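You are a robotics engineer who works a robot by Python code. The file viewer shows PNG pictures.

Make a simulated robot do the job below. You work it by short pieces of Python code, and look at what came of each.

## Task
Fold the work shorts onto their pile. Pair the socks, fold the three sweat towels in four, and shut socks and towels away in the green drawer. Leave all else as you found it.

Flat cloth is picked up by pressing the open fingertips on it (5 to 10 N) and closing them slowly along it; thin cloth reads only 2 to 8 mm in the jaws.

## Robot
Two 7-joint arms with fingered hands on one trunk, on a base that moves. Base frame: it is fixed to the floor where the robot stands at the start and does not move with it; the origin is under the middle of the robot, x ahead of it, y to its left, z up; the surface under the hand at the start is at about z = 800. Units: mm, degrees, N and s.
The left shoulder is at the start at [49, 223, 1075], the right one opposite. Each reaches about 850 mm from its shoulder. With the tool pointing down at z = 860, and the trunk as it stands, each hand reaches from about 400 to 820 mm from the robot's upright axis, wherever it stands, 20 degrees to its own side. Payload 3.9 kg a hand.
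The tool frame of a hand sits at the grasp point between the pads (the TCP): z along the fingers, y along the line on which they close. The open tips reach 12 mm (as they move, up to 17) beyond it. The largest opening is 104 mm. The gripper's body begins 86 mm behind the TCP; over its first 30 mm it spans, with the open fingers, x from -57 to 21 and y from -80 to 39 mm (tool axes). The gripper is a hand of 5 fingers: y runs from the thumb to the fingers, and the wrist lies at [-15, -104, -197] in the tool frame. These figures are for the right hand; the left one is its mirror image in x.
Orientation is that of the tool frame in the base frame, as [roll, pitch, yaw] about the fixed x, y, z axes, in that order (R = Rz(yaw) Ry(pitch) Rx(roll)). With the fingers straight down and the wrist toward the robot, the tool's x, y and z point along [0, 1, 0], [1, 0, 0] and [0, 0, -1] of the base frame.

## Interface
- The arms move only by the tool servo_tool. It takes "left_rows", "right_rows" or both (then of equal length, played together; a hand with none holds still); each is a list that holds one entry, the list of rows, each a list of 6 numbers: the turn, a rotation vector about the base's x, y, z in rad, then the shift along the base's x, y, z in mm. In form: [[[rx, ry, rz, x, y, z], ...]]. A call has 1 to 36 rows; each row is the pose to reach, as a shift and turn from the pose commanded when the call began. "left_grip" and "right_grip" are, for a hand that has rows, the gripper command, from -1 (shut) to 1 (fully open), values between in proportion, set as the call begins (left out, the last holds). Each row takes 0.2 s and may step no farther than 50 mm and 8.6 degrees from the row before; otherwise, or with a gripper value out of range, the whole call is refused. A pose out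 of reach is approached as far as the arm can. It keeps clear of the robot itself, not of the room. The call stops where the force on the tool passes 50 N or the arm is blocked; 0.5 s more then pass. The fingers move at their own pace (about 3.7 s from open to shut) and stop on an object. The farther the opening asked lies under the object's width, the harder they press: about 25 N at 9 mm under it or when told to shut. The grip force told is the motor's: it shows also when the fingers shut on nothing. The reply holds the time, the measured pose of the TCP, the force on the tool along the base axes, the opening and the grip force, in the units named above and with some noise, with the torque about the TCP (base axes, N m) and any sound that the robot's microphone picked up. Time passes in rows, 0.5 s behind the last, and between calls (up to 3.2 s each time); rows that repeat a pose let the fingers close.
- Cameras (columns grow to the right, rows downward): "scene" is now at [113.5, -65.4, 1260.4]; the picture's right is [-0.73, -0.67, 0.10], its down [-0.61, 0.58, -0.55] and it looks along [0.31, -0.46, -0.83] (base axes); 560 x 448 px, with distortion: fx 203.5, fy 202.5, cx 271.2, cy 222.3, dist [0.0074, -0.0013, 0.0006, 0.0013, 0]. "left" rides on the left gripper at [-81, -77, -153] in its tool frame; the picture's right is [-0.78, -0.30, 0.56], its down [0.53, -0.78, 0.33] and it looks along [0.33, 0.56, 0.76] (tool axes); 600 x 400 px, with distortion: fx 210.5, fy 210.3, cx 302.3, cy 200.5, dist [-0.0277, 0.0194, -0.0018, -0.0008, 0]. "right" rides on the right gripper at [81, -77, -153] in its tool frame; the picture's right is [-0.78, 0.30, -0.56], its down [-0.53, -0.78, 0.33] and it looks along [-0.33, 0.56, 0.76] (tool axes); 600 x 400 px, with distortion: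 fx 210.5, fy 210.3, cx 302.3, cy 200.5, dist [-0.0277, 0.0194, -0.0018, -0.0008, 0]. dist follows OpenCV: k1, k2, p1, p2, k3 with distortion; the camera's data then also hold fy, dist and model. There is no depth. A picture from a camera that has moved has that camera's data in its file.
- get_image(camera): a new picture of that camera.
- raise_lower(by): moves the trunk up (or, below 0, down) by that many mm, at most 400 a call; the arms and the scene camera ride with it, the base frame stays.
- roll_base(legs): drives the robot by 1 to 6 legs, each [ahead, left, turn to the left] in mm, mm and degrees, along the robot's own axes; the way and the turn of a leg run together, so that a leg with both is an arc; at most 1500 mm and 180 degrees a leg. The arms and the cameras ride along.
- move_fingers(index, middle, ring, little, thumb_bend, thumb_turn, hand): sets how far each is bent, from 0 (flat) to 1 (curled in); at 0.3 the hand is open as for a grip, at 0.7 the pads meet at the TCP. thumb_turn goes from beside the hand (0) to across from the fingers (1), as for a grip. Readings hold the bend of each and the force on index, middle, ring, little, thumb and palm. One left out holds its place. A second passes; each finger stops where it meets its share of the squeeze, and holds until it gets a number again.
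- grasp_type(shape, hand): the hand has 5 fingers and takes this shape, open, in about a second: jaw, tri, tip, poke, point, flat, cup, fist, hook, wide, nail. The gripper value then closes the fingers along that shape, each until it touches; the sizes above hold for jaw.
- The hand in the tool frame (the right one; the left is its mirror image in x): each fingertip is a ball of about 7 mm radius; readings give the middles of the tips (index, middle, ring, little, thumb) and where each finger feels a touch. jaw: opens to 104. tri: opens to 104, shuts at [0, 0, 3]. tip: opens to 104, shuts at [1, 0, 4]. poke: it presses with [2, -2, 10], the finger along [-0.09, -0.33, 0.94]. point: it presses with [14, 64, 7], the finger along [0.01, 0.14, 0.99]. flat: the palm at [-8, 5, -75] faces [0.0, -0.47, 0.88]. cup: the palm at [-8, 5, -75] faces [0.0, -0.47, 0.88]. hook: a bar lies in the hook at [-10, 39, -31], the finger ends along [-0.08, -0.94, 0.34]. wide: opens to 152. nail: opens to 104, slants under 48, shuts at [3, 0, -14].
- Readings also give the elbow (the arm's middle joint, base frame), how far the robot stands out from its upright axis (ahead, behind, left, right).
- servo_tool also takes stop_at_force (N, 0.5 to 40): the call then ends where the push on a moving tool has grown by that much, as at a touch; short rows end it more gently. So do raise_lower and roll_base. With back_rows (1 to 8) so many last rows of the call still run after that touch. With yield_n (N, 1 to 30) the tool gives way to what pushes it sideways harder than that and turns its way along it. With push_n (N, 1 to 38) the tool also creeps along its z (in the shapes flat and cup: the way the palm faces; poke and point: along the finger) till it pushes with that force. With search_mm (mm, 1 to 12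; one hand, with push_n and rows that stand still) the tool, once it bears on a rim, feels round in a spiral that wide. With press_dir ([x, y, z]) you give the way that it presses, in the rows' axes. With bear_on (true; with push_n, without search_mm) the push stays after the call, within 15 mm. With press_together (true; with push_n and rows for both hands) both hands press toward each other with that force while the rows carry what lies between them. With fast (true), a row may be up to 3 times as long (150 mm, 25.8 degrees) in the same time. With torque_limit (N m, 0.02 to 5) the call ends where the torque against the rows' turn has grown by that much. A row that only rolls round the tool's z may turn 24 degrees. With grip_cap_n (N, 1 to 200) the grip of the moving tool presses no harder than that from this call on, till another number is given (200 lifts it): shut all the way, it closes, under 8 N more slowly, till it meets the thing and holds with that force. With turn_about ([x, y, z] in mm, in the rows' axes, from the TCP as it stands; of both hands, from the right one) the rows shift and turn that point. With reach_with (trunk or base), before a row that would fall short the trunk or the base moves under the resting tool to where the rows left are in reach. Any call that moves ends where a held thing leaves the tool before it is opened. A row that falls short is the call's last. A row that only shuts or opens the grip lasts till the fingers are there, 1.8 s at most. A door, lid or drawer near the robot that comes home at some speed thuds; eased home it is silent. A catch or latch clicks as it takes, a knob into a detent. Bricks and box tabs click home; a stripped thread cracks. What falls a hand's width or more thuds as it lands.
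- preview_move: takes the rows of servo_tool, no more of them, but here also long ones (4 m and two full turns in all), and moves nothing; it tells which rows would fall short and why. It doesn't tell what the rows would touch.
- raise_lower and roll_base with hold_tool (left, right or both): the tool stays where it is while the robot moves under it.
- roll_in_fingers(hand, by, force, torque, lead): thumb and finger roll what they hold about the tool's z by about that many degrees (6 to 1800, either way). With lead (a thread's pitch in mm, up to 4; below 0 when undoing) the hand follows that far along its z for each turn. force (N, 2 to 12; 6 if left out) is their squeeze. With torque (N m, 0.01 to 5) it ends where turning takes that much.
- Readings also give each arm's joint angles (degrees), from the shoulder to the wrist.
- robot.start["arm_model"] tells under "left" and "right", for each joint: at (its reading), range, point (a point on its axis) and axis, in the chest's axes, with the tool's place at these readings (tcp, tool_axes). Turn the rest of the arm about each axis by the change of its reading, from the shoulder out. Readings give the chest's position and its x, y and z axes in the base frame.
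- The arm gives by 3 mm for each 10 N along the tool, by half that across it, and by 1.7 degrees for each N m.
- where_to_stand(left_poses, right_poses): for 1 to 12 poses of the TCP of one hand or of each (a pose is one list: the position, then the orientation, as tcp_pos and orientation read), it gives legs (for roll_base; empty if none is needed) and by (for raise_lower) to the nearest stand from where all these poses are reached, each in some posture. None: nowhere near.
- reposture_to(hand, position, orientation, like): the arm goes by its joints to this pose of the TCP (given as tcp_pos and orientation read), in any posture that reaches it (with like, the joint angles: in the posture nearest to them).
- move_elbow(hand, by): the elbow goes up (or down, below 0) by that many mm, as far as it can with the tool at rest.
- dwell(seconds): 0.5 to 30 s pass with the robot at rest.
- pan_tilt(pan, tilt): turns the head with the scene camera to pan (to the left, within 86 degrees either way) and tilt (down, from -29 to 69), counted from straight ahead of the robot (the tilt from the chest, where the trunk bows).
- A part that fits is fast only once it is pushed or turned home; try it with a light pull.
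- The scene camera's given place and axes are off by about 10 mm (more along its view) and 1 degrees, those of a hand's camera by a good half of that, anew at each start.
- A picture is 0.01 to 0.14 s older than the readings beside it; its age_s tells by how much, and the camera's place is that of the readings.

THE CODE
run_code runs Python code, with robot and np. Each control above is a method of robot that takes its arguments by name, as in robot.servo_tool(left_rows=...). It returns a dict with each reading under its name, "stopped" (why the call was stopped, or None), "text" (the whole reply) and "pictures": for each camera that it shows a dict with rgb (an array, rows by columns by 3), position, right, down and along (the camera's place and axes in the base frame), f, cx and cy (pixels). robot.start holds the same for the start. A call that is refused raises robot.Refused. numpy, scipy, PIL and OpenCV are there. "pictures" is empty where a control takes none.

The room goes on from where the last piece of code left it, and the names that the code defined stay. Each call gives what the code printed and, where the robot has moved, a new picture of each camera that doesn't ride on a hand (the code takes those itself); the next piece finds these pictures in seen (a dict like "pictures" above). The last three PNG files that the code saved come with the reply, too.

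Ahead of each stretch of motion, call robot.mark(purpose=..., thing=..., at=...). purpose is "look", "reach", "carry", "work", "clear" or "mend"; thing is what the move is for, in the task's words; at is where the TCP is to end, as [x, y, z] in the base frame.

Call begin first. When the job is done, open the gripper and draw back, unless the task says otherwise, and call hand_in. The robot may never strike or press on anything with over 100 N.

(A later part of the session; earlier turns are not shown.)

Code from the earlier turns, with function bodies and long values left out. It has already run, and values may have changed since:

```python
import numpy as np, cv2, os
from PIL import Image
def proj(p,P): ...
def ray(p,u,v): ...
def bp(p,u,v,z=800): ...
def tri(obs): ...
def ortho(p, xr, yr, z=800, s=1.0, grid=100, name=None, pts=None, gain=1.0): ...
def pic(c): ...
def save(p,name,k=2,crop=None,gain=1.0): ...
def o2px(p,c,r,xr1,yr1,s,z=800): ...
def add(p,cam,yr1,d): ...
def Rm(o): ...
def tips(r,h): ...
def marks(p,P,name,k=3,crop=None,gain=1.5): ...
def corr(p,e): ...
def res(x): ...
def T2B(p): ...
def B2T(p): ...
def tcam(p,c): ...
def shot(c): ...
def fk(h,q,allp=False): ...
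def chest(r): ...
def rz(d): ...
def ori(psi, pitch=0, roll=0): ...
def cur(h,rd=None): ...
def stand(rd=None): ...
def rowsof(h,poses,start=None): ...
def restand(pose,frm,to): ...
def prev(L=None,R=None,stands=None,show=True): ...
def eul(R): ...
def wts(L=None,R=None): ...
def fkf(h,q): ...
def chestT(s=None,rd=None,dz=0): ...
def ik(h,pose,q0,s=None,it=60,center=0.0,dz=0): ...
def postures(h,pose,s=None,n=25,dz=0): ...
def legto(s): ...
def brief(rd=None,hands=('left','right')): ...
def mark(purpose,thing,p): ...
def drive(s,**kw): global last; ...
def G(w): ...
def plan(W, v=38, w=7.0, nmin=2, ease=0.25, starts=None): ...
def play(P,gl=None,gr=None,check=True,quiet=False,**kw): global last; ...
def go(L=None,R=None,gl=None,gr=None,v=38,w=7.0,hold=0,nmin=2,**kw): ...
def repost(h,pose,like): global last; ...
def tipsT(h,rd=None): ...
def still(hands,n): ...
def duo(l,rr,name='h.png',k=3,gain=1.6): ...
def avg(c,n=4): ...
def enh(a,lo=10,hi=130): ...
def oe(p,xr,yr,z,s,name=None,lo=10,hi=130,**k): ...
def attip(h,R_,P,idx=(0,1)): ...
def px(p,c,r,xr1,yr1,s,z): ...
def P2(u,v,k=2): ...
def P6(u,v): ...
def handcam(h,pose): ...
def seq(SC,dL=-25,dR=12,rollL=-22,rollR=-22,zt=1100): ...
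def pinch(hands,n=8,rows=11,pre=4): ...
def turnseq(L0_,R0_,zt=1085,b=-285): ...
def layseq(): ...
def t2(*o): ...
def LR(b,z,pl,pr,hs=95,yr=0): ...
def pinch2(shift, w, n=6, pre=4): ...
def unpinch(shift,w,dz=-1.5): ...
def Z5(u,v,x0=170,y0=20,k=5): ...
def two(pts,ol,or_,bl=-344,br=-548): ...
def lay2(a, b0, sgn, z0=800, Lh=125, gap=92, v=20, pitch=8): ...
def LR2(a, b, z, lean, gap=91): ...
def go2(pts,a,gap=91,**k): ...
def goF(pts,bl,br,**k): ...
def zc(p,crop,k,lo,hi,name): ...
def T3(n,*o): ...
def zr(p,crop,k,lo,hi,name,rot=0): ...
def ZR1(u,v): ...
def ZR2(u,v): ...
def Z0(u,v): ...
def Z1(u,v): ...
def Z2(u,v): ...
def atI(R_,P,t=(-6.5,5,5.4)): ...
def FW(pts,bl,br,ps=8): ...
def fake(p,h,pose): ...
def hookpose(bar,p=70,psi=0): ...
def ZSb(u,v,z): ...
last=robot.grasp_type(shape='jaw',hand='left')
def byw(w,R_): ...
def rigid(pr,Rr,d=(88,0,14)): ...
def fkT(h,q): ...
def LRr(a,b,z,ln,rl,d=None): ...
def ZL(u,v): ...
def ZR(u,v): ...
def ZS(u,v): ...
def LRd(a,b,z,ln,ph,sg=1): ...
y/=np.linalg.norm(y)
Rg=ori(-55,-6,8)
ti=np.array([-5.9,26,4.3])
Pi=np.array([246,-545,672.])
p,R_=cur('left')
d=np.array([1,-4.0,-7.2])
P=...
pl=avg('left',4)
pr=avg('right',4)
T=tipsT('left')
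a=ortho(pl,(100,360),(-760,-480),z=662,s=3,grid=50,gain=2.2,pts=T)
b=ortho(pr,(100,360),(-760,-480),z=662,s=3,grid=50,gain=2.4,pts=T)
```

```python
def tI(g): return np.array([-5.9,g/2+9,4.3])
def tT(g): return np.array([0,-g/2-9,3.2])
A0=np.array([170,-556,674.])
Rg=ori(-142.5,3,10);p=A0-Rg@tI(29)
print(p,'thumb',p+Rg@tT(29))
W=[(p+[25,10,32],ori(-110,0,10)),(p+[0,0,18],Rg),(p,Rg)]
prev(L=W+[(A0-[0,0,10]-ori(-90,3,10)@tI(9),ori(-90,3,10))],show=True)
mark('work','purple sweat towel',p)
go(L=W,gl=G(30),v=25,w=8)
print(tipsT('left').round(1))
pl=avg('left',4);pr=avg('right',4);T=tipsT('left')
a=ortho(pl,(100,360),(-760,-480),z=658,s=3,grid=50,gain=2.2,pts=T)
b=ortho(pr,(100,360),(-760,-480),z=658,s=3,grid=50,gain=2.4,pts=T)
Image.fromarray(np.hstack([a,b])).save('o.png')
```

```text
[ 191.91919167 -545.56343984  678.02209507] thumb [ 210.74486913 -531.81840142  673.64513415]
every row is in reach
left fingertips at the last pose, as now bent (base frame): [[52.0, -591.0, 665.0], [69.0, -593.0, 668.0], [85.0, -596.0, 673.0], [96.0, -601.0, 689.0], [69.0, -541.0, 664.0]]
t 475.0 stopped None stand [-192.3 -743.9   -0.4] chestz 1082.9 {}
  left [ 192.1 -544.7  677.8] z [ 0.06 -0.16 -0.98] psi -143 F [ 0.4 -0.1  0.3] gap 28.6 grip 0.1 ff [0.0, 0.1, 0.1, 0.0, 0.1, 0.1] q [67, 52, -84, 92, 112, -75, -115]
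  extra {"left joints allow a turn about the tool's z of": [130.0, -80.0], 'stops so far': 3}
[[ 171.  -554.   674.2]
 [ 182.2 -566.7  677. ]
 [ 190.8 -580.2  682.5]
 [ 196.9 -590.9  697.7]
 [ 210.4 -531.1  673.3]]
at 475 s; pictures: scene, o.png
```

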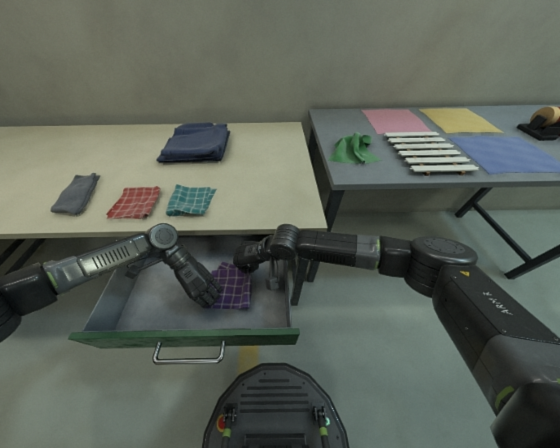

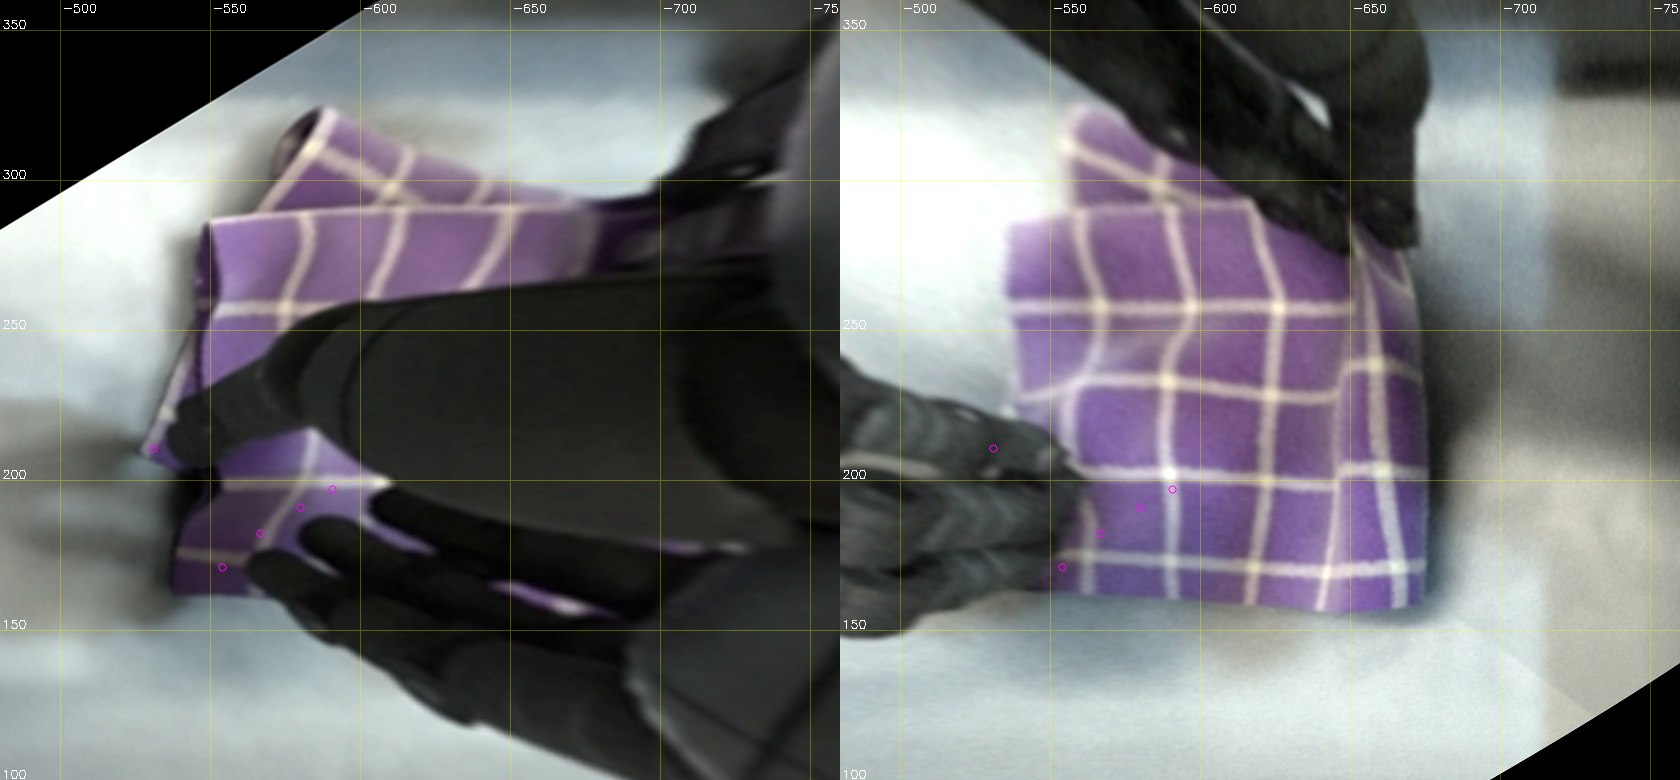

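```python
p,R_=cur('left')
p1=p+[1.5,-1.5,-8]
play({'left':[(p+[1.5,-1.5,-3],R_),(p1,R_)]+[(p1,R_)]*5},push_n=6,check=False)
T=tipsT('left');print(T.round(1))
p,R_=cur('left');A=T[0].copy();ti=np.array(last['left_fingertips'][0])
def pose(dpsi,g,g0=28.6):
    Rr=rz(dpsi)@R_;t=ti+[0,(g-g0)/2,0];return (A-Rr@t,Rr)
play({'left':[pose(7,28.6),pose(14,28.6)]},push_n=6,check=False)
print(tipsT('left').round(1))
pl=avg('left',4);T=tipsT('left')
ortho(pl,(100,360),(-760,-480),z=658,s=3,grid=50,gain=2.6,pts=T,name='o.png');
```

```text
t 476.6 stopped None stand [-192.3 -743.9   -0.4] chestz 1082.9 {}
  left [ 193.4 -547.1  668.6] z [ 0.06 -0.16 -0.98] psi -143 F [0.8 0.8 6.1] gap 30.5 grip 0.1 ff [0.1, 0.0, 0.0, 0.1, 3.4, 0.0] q [66, 51, -84, 91, 112, -75, -115]
  extra {'left_mean force': [0.64, 1.06, 8.13], 'left_touch': [None, None, None, None, [-4.0, -26.0, 12.6]], 'right_mean force': [-0.53, 0.15, 0.55], "left joints allow a turn about the tool's z of": [140.0, -80.0], 'stops so far': 3}
[[ 172.3 -556.4  665. ]
 [ 183.5 -569.1  667.8]
 [ 192.1 -582.5  673.4]
 [ 198.2 -593.3  688.5]
 [ 211.7 -533.5  664.1]]
t 477.6 stopped None stand [-192.3 -743.9   -0.4] chestz 1082.9 {}
  left [ 191.1 -543.1  668.6] z [ 0.1  -0.14 -0.98] psi -129 F [ 1.1 -0.5  5.4] gap 29.5 grip 0.1 ff [0.1, 0.1, 0.0, 0.0, 2.8, 0.0] q [63, 56, -83, 96, 112, -65, -106]
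  extra {'left_touch': [None, None, None, None, [-1.6, -26.1, 11.7]], "left joints allow a turn about the tool's z of": [160.0, -60.0], 'stops so far': 3}
[[ 172.7 -557.8  665.4]
 [ 186.8 -566.8  667.8]
 [ 198.4 -577.8  673.4]
 [ 206.9 -586.7  688.6]
 [ 207.3 -526.9  665.3]]
at 478 s; pictures: scene, o.png
```

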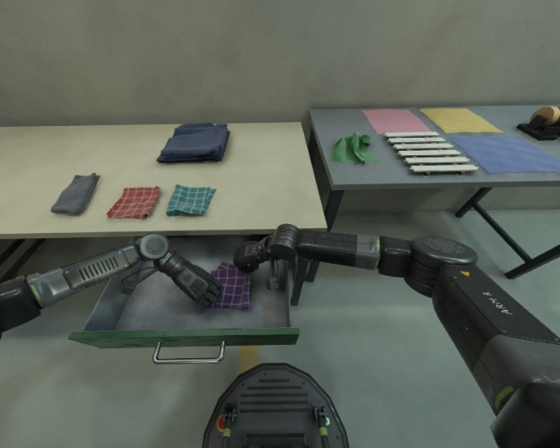

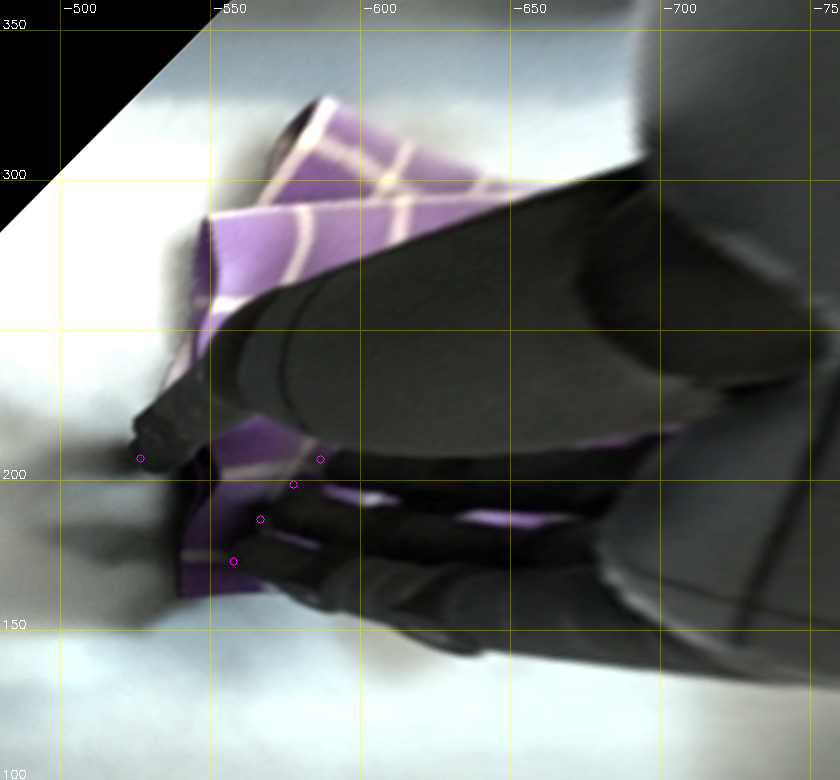

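```python
pl=avg('left',8);ps=avg('scene',8);pr=avg('right',8)
uv=proj(pl,[200,-535,660]);print(uv)
u,v=map(int,uv)
zr(pl,(u-60,v-60,u+60,v+60),7,5,110,'z.png')
ortho(pl,(140,280),(-600,-490),z=657,s=6,grid=20,gain=2.6,pts=tipsT('left'),name='o.png');
uv=proj(pr,[200,-535,660]);u,v=map(int,uv)
zr(pr,(u-60,max(0,v-60),u+60,v+60),7,5,110,'z2.png')
```

```text
[314.36743881 252.44336439]
at 478 s; pictures: z.png, o.png, z2.png
```

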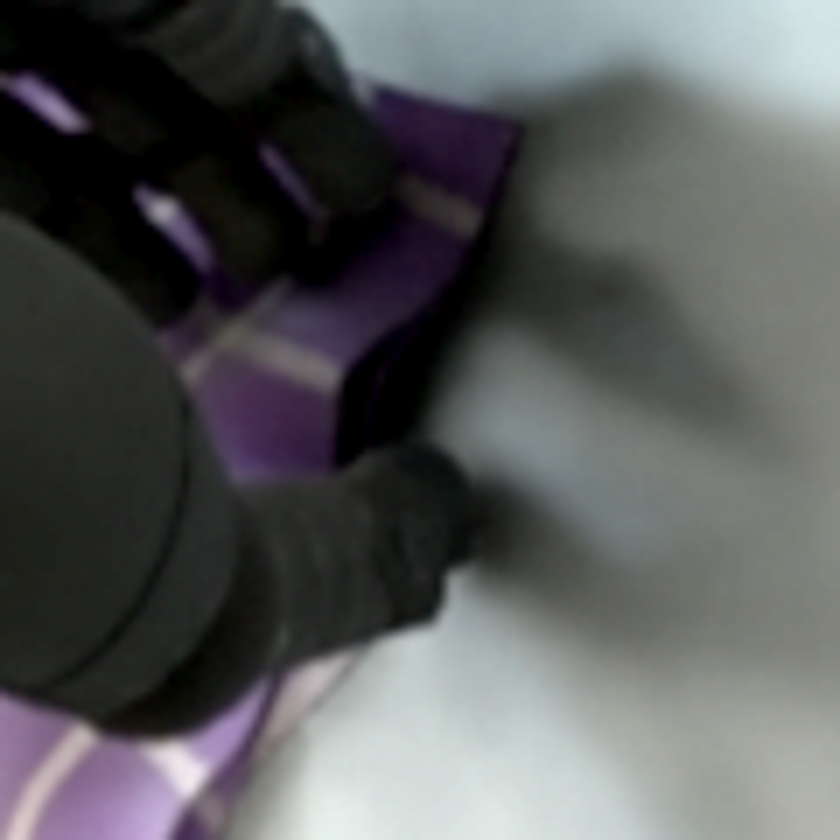

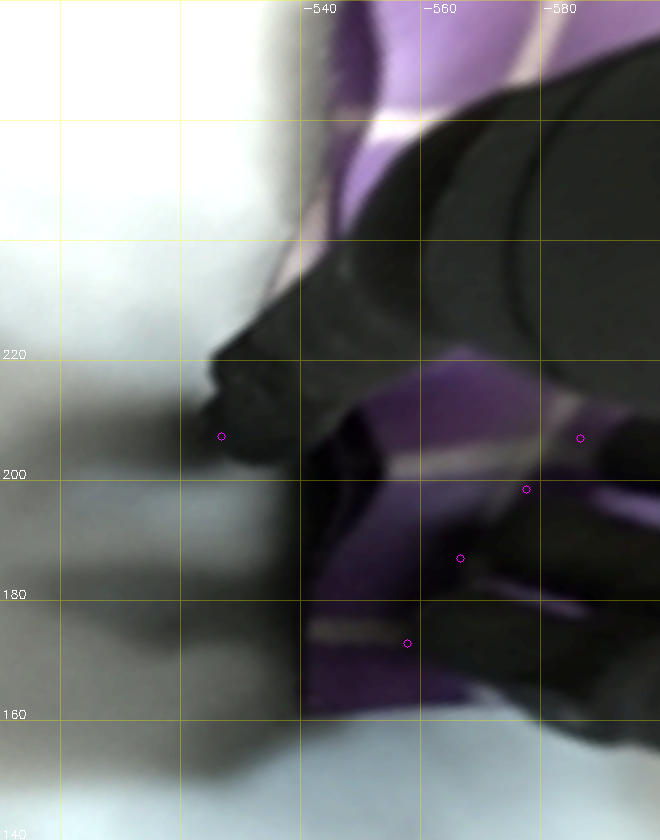

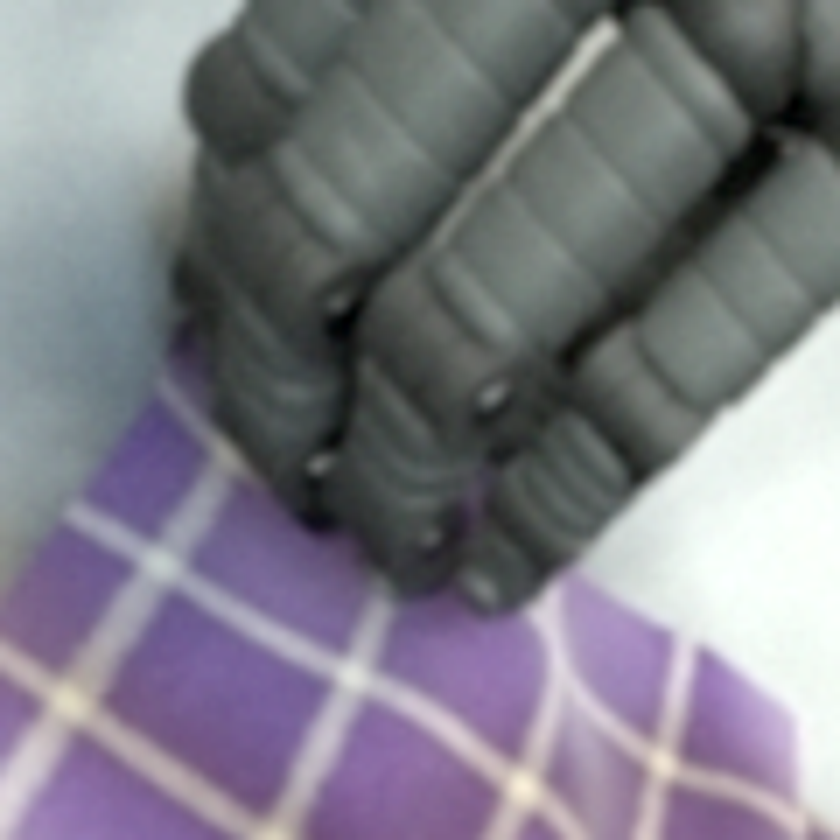

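```python
T=tipsT('left');A=T[0].copy();ti=np.array(last['left_fingertips'][0]);print(A,ti)
def poseA(psi,pitch,g=29.5,dz=0):
    Rr=ori(psi,pitch,10);t=ti+[0,(g-29.5)/2,0];return (A+[0,0,dz]-Rr@t,Rr)
mark('mend','purple sweat towel',poseA(-146,3)[0])
play({'left':[poseA(-130,-3,dz=-.5),poseA(-137,-5,dz=-.5),poseA(-144.5,-4,dz=-.5),poseA(-146,0,dz=-.7),poseA(-146,3,dz=-1),poseA(-146,3,dz=-1)]},check=False)
print(tipsT('left').round(1))
pl=avg('left',8)
ortho(pl,(140,280),(-600,-490),z=656,s=6,grid=20,gain=2.6,pts=tipsT('left'),name='o.png');
```

```text
[ 172.74179902 -557.83344895  665.36392039] [-5.8 22.8  3.4]
t 479.1 stopped None stand [-192.3 -743.8   -0.4] chestz 1083.0 {}
  left [ 194.6 -548.8  669. ] z [ 0.06 -0.18 -0.98] psi -146 F [0.8 1.2 8.1] gap 29.3 grip 0.1 ff [0.1, 0.0, 0.0, 0.0, 0.5, 0.0] q [65, 50, -83, 90, 111, -77, -118]
  extra {'left_touch': [None, None, None, None, [-2.9, -25.9, 12.3]], "left joints allow a turn about the tool's z of": [120.0, -80.0], 'stops so far': 3}
[[ 173.2 -557.6  665. ]
 [ 183.6 -570.2  668.4]
 [ 191.4 -584.   674.2]
 [ 196.9 -594.9  689.5]
 [ 213.8 -536.8  664.7]]
at 479 s; pictures: scene, o.png
```

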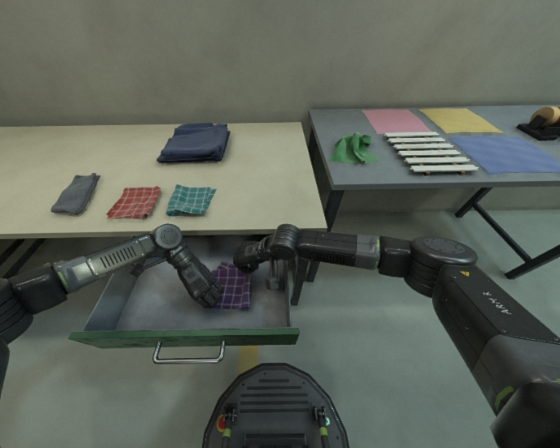

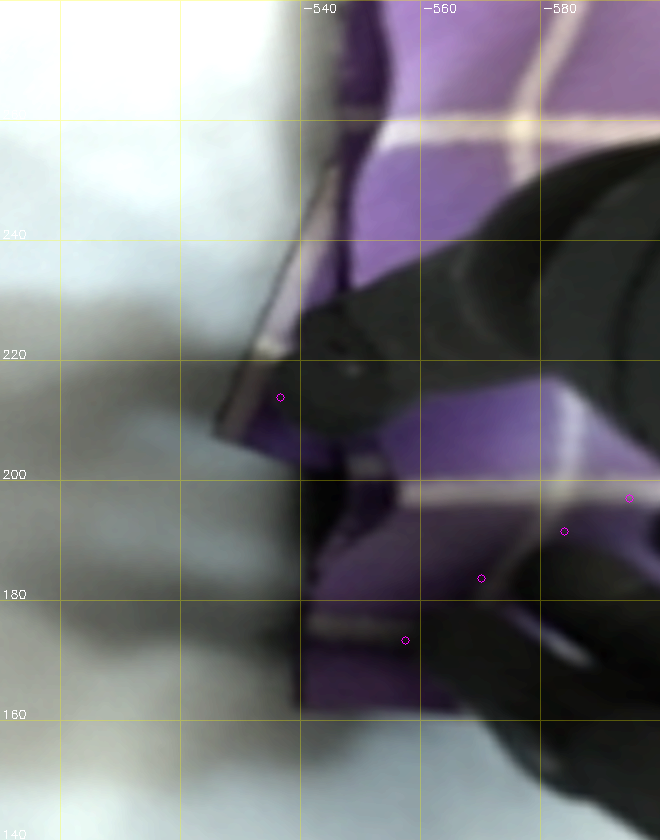

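```python
mark('work','purple sweat towel',poseA(-92,3,10)[0])
play({'left':[poseA(-138,3,dz=-.7),poseA(-130,3,dz=-.7),poseA(-122,3,dz=-.7)]},push_n=8,check=False)
print(tipsT('left').round(1))
pl=avg('left',8)
ortho(pl,(140,340),(-640,-490),z=656,s=4,grid=20,gain=2.6,pts=tipsT('left'),name='o.png');
```

```text
t 480.2 stopped None stand [-192.3 -743.9   -0.4] chestz 1083.0 {}
  left [ 190.  -542.4  668.9] z [ 0.12 -0.14 -0.98] psi -123 F [ 1.5 -0.6  9.4] gap 28.1 grip 0.0 ff [0.0, 0.0, 0.1, 0.0, 0.5, 0.0] q [60, 58, -80, 98, 111, -61, -102]
  extra {'left_touch': [None, None, None, None, [-1.4, -25.6, 12.5]], "left joints allow a turn about the tool's z of": [170.0, -50.0], 'stops so far': 3}
[[ 173.6 -558.9  665. ]
 [ 188.2 -566.4  668.3]
 [ 200.9 -576.1  674. ]
 [ 210.3 -584.   689.2]
 [ 202.7 -524.8  664.8]]
at 480 s; pictures: scene, o.png
```

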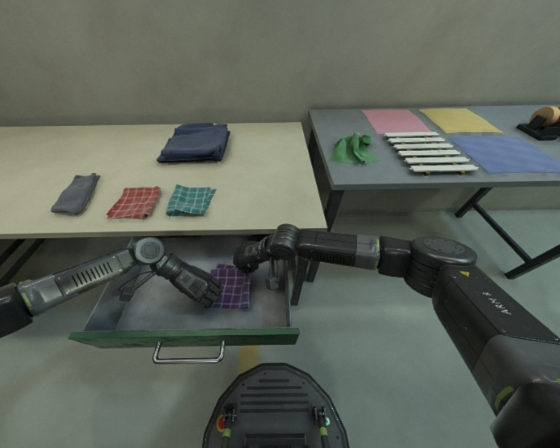

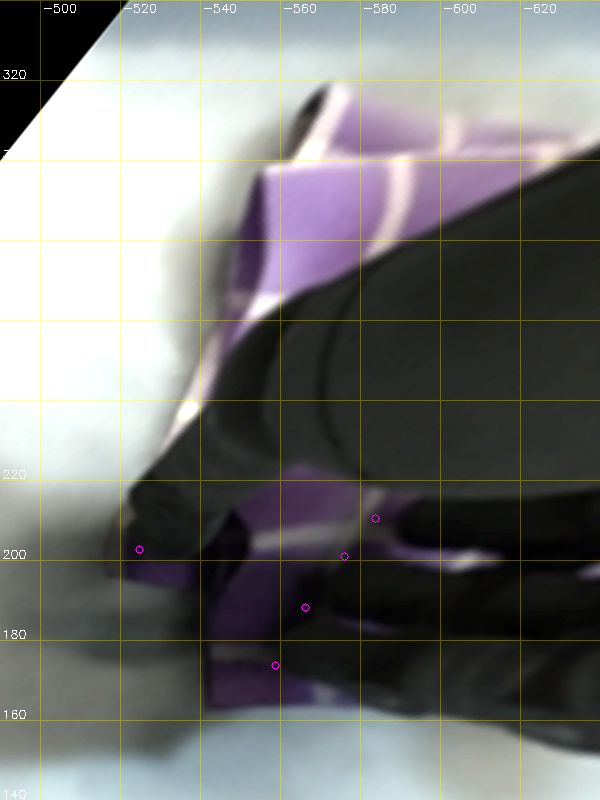

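```python
play({'left':[poseA(-115,3,24,-.7),poseA(-107,3,18.5,-.7),poseA(-99,3,13,-.7),poseA(-92,3,12,-.7),poseA(-92,3,12,-.7)]},gl=G(12),push_n=8,check=False)
print(tipsT('left').round(1))
pl=avg('left',8)
ortho(pl,(140,340),(-640,-490),z=656,s=4,grid=20,gain=2.6,pts=tipsT('left'),name='o.png');
```

```text
t 481.9 stopped None stand [-192.4 -743.8   -0.4] chestz 1083.0 {}
  left [ 178.1 -543.6  667.8] z [ 0.17 -0.06 -0.98] psi -92 F [ 1.1 -0.3  8.7] gap 8.4 grip 3.2 ff [0.1, 0.0, 0.1, 0.1, 0.0, 0.0] q [55, 67, -81, 112, 96, -36, -68]
  extra {"left joints allow a turn about the tool's z of": [210.0, -20.0], 'stops so far': 3}
[[ 173.8 -551.   664.6]
 [ 189.6 -553.2  666.3]
 [ 204.8 -551.7  672.6]
 [ 217.  -552.7  686.3]
 [ 178.6 -537.3  665.8]]
at 482 s; pictures: scene, o.png
```

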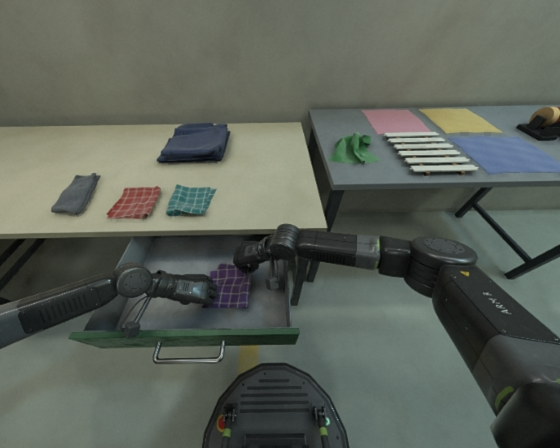

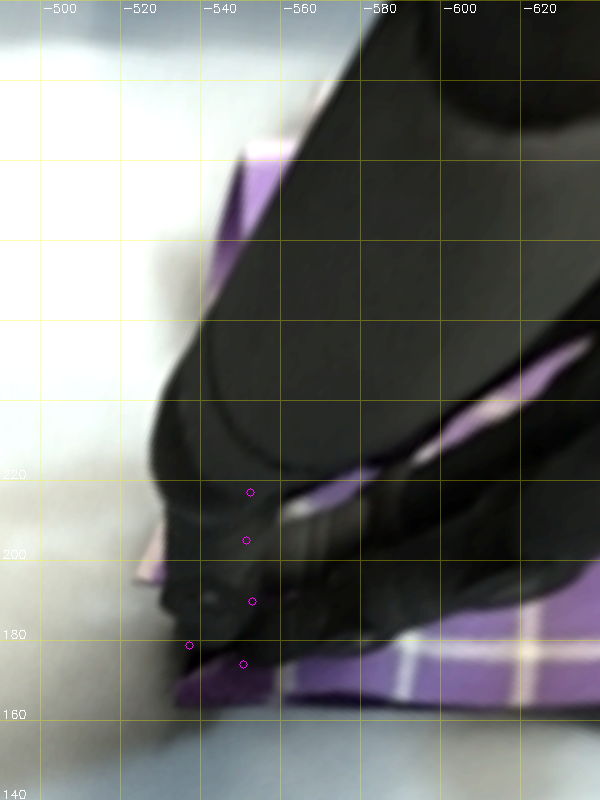

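```python
p,R_=cur('left')
mark('clear','purple sweat towel',p+[8,25,60])
play({'left':[(p+[0,0,6],R_),(p+[0,2,11],R_),(p+[0,6,18],R_),(p+[3,14,35],R_),(p+[8,25,60],R_)]},gl=G(50),check=False)
pl=avg('left',4);pr=avg('right',4)
a=ortho(pl,(100,360),(-760,-480),z=660,s=3,grid=50,gain=2.2)
b=ortho(pr,(100,360),(-760,-480),z=660,s=3,grid=50,gain=2.4)
Image.fromarray(np.hstack([a,b])).save('o.png')
```

```text
t 483.6 stopped None stand [-192.3 -743.9   -0.4] chestz 1082.9 {}
  left [ 185.  -517.3  724.5] z [ 0.17 -0.06 -0.98] psi -92 F [1.2 0.1 0. ] gap 49.9 grip 0.2 ff [0.0, 0.0, 0.0, 0.0, 0.1, 0.1] q [58, 73, -76, 116, 103, -43, -68]
  extra {"left joints allow a turn about the tool's z of": [200.0, -20.0], 'stops so far': 3}
at 484 s; pictures: scene, o.png
```

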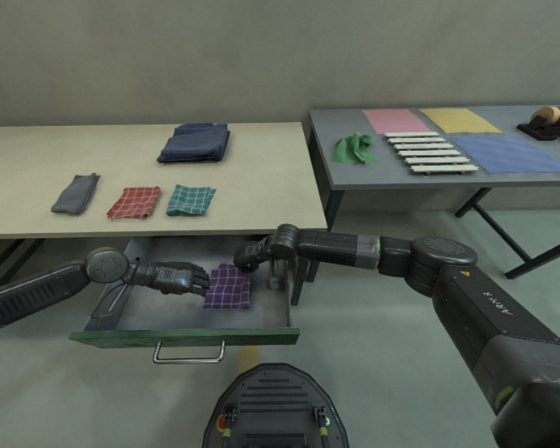

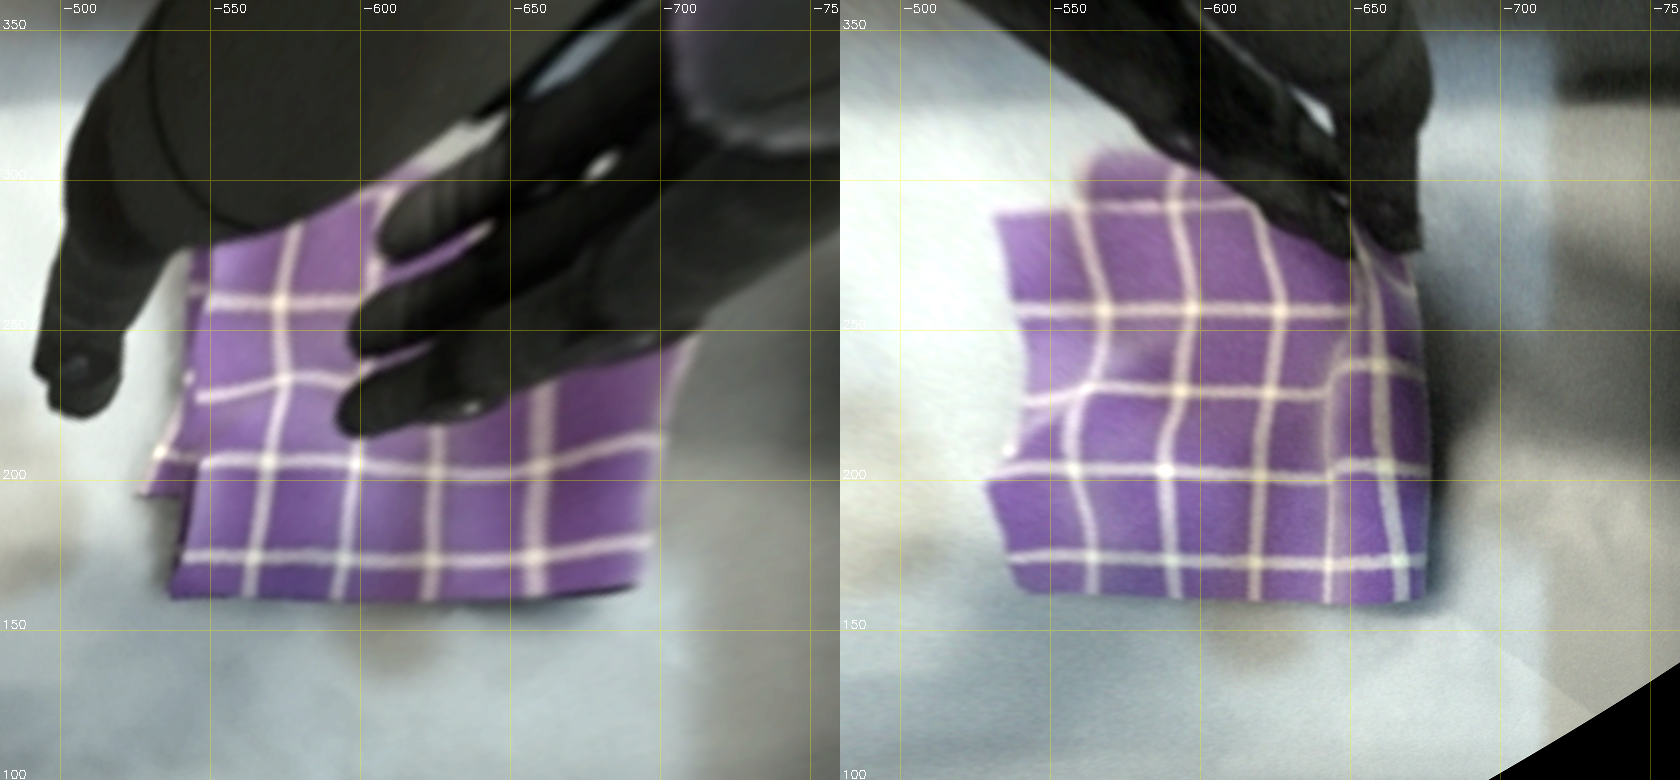

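```python
p,R_=cur('right')
mark('clear','purple sweat towel',[262,-735,830])
y=R_[:,1]*[1,1,0];y/=np.linalg.norm(y)
P=[(p+[0,0,-5]-y*3,R_),(p+[0,0,-7]-y*7,R_),(p+[0,0,-7]-y*11,R_),(p+[0,0,-7]-y*15,R_),(p+[0,0,-6]-y*18,R_),(p+[0,0,-2]-y*20,R_),(p+[0,0,12]-y*22,R_),(p+[-2,0,35]-y*24,R_)]
play({'right':P},gr=G(44))
pl=avg('left',4);pr=avg('right',4)
a=ortho(pl,(100,360),(-760,-480),z=660,s=3,grid=50,gain=2.2)
b=ortho(pr,(100,360),(-760,-480),z=660,s=3,grid=50,gain=2.4)
Image.fromarray(np.hstack([a,b])).save('o.png');save(pr,'r.png',2,gain=1.8)
```

```text
t 485.6 stopped None stand [-192.4 -743.9   -0.4] chestz 1082.6 {}
  right [ 263.6 -691.5  720.7] z [ 0.12  0.05 -0.99] psi 80 F [-0.6 -0.4  0.5] gap 42.7 grip 0.0 ff [0.1, 0.1, 0.1, 0.0, 0.0, 0.0] q [75, 25, -91, 97, 67, -41, -8]
  extra {"right joints allow a turn about the tool's z of": [120.0, -160.0], 'stops so far': 3}
at 486 s; pictures: scene, o.png, r.png
```

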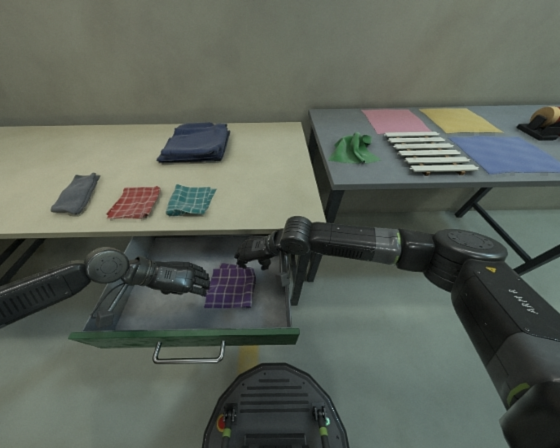

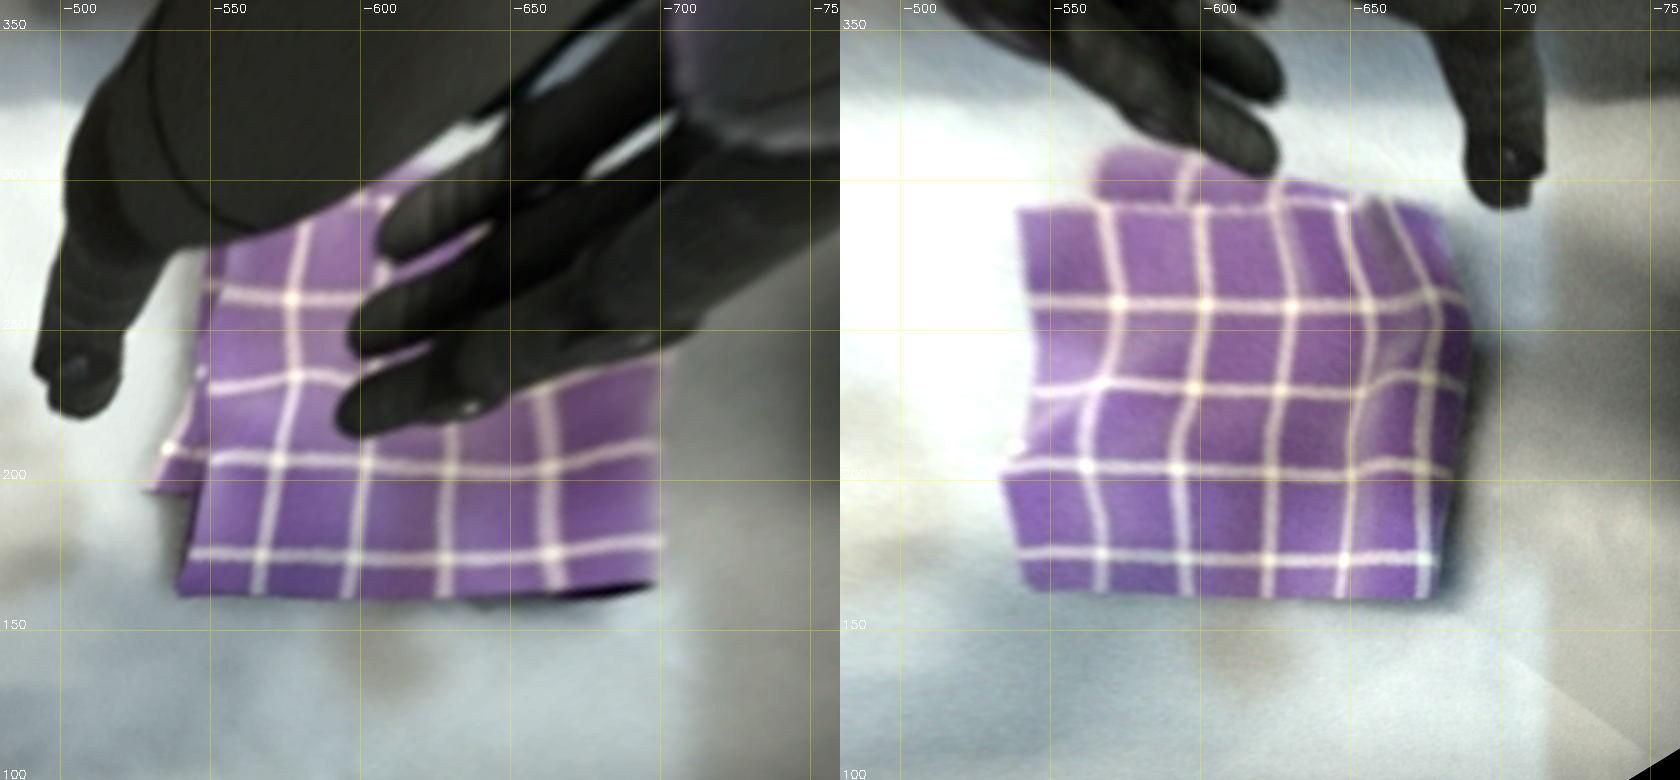

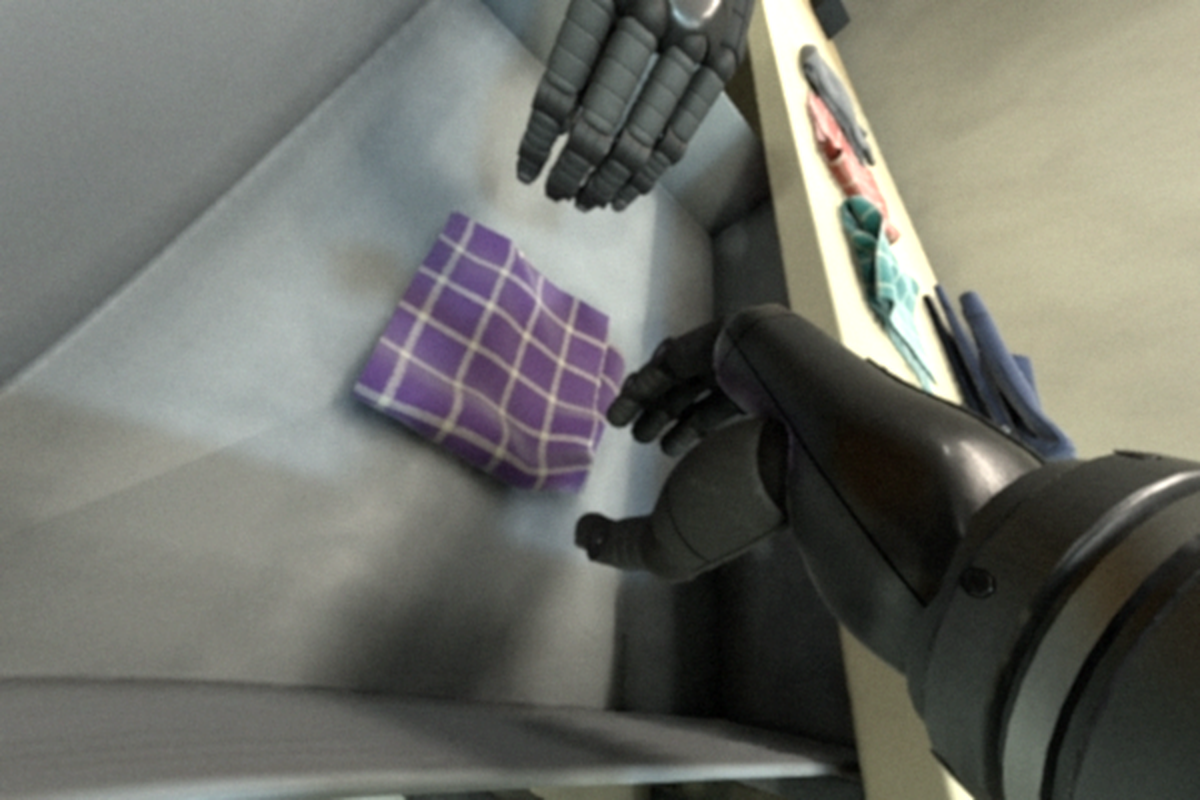

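```python
qL=np.array(last['left_joint angles']);qR=np.array(last['right_joint angles'])
def tst(h,pose,s):
    q,e,m,el=ik(h,pose,qL if h=='left' else qR,s,it=120,center=0.3);return f"{h[0]} e{e:.0f} m{m:.0f} q{q.round().astype(int).tolist()} el{el.round().astype(int).tolist()}"
for a0 in(-190,-140,-100):
  for b0 in(-520,-440):
    s=[a0,b0,0]
    print(s,'teal Lnear/Rfar',tst('left',([437,-427,812],ori(-90)),s),'|',tst('right',([528,-427,812],ori(90)),s))
    print(s,'red  Lfar/Rnear',tst('left',([522,-318,812],ori(-90)),s),'|',tst('right',([431,-318,812],ori(90)),s))
print()
for a0 in(-220,-190,-150):
    s=[a0,-480,0]
    for b,z,ln in[(-755,810,-20),(-700,770,-24),(-610,686,-24)]:
        l,r=LR2(115,b,z,ln);print(s,b,tst('left',l,s),'|',tst('right',r,s))
```

```text
[-190, -520, 0] teal Lnear/Rfar l e0 m35 q[81, 16, -61, 45, 95, -80, -68] el[168, -219, 993] | r e62 m5 q[89, -15, -62, 7, 95, -64, -78] el[168, -640, 1040]
[-190, -520, 0] red  Lfar/Rnear l e39 m3 q[90, 9, -58, 5, 95, -84, -97] el[184, -260, 1047] | r e67 m0 q[89, -23, -63, 3, 93, -65, -69] el[151, -597, 1043]
[-190, -440, 0] teal Lnear/Rfar l e0 m30 q[82, 7, -61, 40, 92, -77, -65] el[177, -196, 998] | r e57 m12 q[88, -5, -65, 14, 98, -72, -79] el[179, -613, 1031]
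[-190, -440, 0] red  Lfar/Rnear l e39 m0 q[91, 1, -59, 2, 96, -81, -93] el[186, -228, 1050] | r e7 m0 q[90, -21, -56, 2, 89, -71, -75] el[156, -526, 1051]
[-140, -520, 0] teal Lnear/Rfar l e0 m39 q[77, 26, -64, 67, 97, -76, -57] el[195, -166, 978] | r e30 m4 q[89, -16, -59, 6, 92, -69, -76] el[216, -634, 1043]
[-140, -520, 0] red  Lfar/Rnear l e4 m9 q[88, 11, -47, 11, 84, -89, -94] el[231, -245, 1035] | r e4 m0 q[87, -23, -66, 17, 92, -66, -59] el[199, -596, 1030]
[-140, -440, 0] teal Lnear/Rfar l e0 m40 q[78, 17, -65, 63, 93, -73, -51] el[213, -139, 978] | r e17 m12 q[87, -6, -55, 14, 89, -76, -77] el[228, -609, 1031]
[-140, -440, 0] red  Lfar/Rnear l e0 m7 q[89, 3, -49, 9, 86, -85, -89] el[235, -211, 1040] | r e0 m20 q[82, -3, -69, 48, 90, -68, -48] el[223, -627, 995]
[-100, -520, 0] teal Lnear/Rfar l e0 m41 q[75, 32, -65, 80, 96, -74, -50] el[217, -135, 973] | r e3 m5 q[89, -17, -54, 7, 87, -73, -74] el[255, -632, 1042]
[-100, -520, 0] red  Lfar/Rnear l e0 m30 q[80, 27, -60, 45, 100, -85, -77] el[239, -162, 997] | r e0 m12 q[83, -11, -74, 46, 89, -63, -40] el[256, -658, 1002]
[-100, -440, 0] teal Lnear/Rfar l e0 m44 q[76, 22, -67, 77, 92, -71, -43] el[241, -108, 971] | r e0 m25 q[83, 2, -61, 35, 92, -76, -66] el[267, -656, 1004]
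[-100, -440, 0] red  Lfar/Rnear l e0 m34 q[80, 21, -61, 48, 97, -81, -69] el[251, -116, 992] | r e0 m26 q[79, 3, -71, 64, 88, -66, -38] el[261, -661, 982]

[-220, -480, 0] -755 l e0 m20 q[67, -3, -80, 92, 59, -44, -1] el[110, -291, 912] | r e0 m37 q[81, 62, -77, 107, 94, -78, -47] el[-10, -982, 1034]
[-220, -480, 0] -700 l e0 m30 q[54, 7, -75, 99, 59, -42, -13] el[70, -232, 855] | r e0 m36 q[79, 53, -82, 108, 85, -76, -37] el[30, -950, 1013]
[-220, -480, 0] -610 l e0 m43 q[39, 20, -66, 101, 68, -41, -37] el[-2, -162, 811] | r e0 m42 q[69, 37, -82, 100, 72, -73, -29] el[67, -883, 948]
[-190, -480, 0] -755 l e0 m20 q[65, -3, -81, 97, 53, -46, 6] el[134, -292, 902] | r e0 m30 q[79, 66, -76, 114, 94, -77, -44] el[0, -993, 1036]
[-190, -480, 0] -700 l e0 m31 q[51, 8, -76, 104, 52, -44, -7] el[89, -231, 844] | r e0 m29 q[77, 56, -82, 115, 83, -76, -33] el[45, -961, 1013]
[-190, -480, 0] -610 l e0 m38 q[36, 21, -68, 106, 62, -41, -32] el[13, -155, 805] | r e0 m37 q[67, 39, -83, 107, 69, -73, -24] el[87, -894, 946]
[-150, -480, 0] -755 l e0 m19 q[62, -4, -83, 103, 45, -50, 13] el[164, -297, 888] | r e0 m21 q[75, 71, -74, 123, 93, -76, -41] el[12, -1005, 1038]
[-150, -480, 0] -700 l e0 m30 q[47, 7, -77, 110, 44, -47, -1] el[111, -233, 827] | r e0 m21 q[75, 60, -81, 123, 81, -76, -28] el[65, -974, 1013]
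[-150, -480, 0] -610 l e0 m32 q[31, 22, -69, 112, 53, -41, -27] el[30, -150, 795] | r e0 m29 q[65, 42, -84, 115, 65, -73, -18] el[113, -906, 942]
at 486 s; pictures: none, as the robot has not moved
```

```python
Rs=ori(10,-1,-2)
ps_=np.array([215,-616,678.])
Lw=[([190,-490,790],ori(-91,0,6)),([215,-440,880],ori(-90))]
Rw=[([236,-660,728],ori(45,0,-3)),(ps_+[0,0,8],Rs)]
prev(R=Rw+[(ps_+[74,-78,-10],Rs)])
mark('reach','purple sweat towel',ps_)
go(L=Lw,R=Rw,gr=G(58),v=30,w=8)
print(tipsT('right').round())
pr=avg('right',4);pl=avg('left',4)
a=ortho(pl,(100,360),(-760,-480),z=660,s=3,grid=50,gain=2.2,pts=tipsT('right'))
b=ortho(pr,(100,360),(-760,-480),z=660,s=3,grid=50,gain=2.4,pts=tipsT('right'))
Image.fromarray(np.hstack([a,b])).save('o.png')
```

```text
every row is in reach
right fingertips at the last pose, as now bent (base frame): [[174.0, -733.0, 663.0], [174.0, -750.0, 664.0], [173.0, -766.0, 669.0], [176.0, -782.0, 681.0], [115.0, -738.0, 666.0]]
t 488.6 stopped None stand [-192.4 -743.9   -0.4] chestz 1082.3 {}
  left [ 215.1 -439.8  880. ] z [ 0. -0. -1.] psi -90 F [ 0.2  0.1 -0.3] gap 49.9 grip 0.2 ff [0.1, 0.1, 0.0, 0.0, 0.0, 0.1] q [75, 76, -64, 105, 119, -78, -63]
  right [ 215.3 -616.3  685.8] z [-0.02 -0.04 -1.  ] psi 10 F [-0.6 -0.4  0.5] gap 55.7 grip 0.1 ff [0.0, 0.0, 0.0, 0.0, 0.0, 0.0] q [57, -1, -86, 94, 14, -91, 77]
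  extra {"left joints allow a turn about the tool's z of": [130.0, -200.0], "right joints allow a turn about the tool's z of": [60.0, -160.0], 'stops so far': 3}
[[ 249. -604.  681.]
 [ 252. -621.  681.]
 [ 255. -637.  686.]
 [ 262. -651.  699.]
 [ 178. -623.  684.]]
at 489 s; pictures: scene, o.png
```

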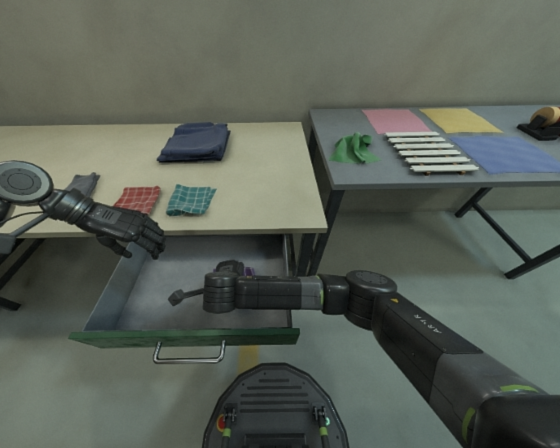

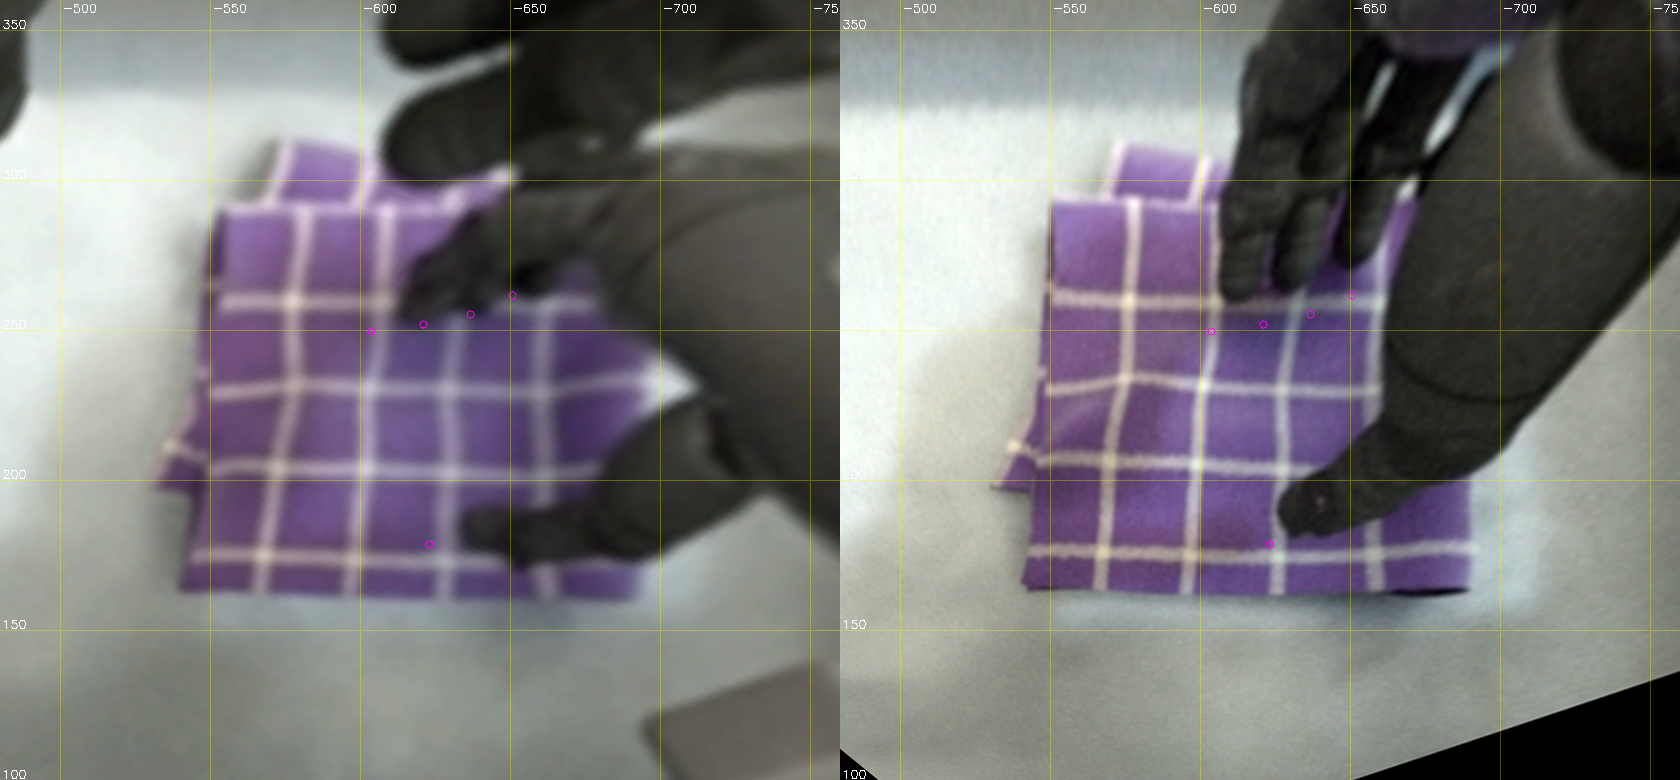

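```python
Rs=ori(10,0.3,-2);p,_=cur('right')
p1=np.array([217,-618,672.]);d=np.array([74,-78,0.])
mark('carry','purple sweat towel',p1+d)
play({'right':[(p1+[0,0,6],Rs),(p1,Rs)]+[(p1,Rs)]*4},push_n=5,check=False)
p1,_=cur('right')
u=[.05,.14,.26,.39,.52,.65,.78,.89,.96,1]
play({'right':[(p1+d*t,Rs) for t in u]},push_n=5,check=False)
pr=avg('right',4);pl=avg('left',4)
a=ortho(pl,(150,410),(-800,-520),z=660,s=3,grid=50,gain=2.2,pts=tipsT('right'))
b=ortho(pr,(150,410),(-800,-520),z=660,s=3,grid=50,gain=2.4,pts=tipsT('right'))
Image.fromarray(np.hstack([a,b])).save('o.png')
```

```text
t 490.1 stopped None stand [-192.3 -743.9   -0.4] chestz 1082.3 {}
  right [ 217.6 -617.7  669.7] z [ 0.01 -0.03 -1.  ] psi 10 F [-0.  -1.3  5.6] gap 57.6 grip 0.1 ff [0.0, 0.0, 0.1, 0.0, 0.0, 0.1] q [56, 0, -87, 93, 11, -88, 78]
  extra {'left_mean force': [0.49, 0.04, -0.15], 'right_mean force': [-0.09, -0.9, 5.96], "right joints allow a turn about the tool's z of": [50.0, -160.0], 'stops so far': 3}
t 492.6 stopped None stand [-192.3 -743.9   -0.4] chestz 1082.3 {}
  right [ 291.1 -695.1  669.9] z [ 0.01 -0.03 -1.  ] psi 10 F [-1.1  0.1  3.3] gap 57.6 grip 0.1 ff [0.1, 0.0, 0.1, 0.0, 0.0, 0.1] q [58, 11, -82, 93, 16, -79, 70]
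  extra {"right joints allow a turn about the tool's z of": [100.0, -150.0], 'stops so far': 3}
at 493 s; pictures: scene, o.png
```

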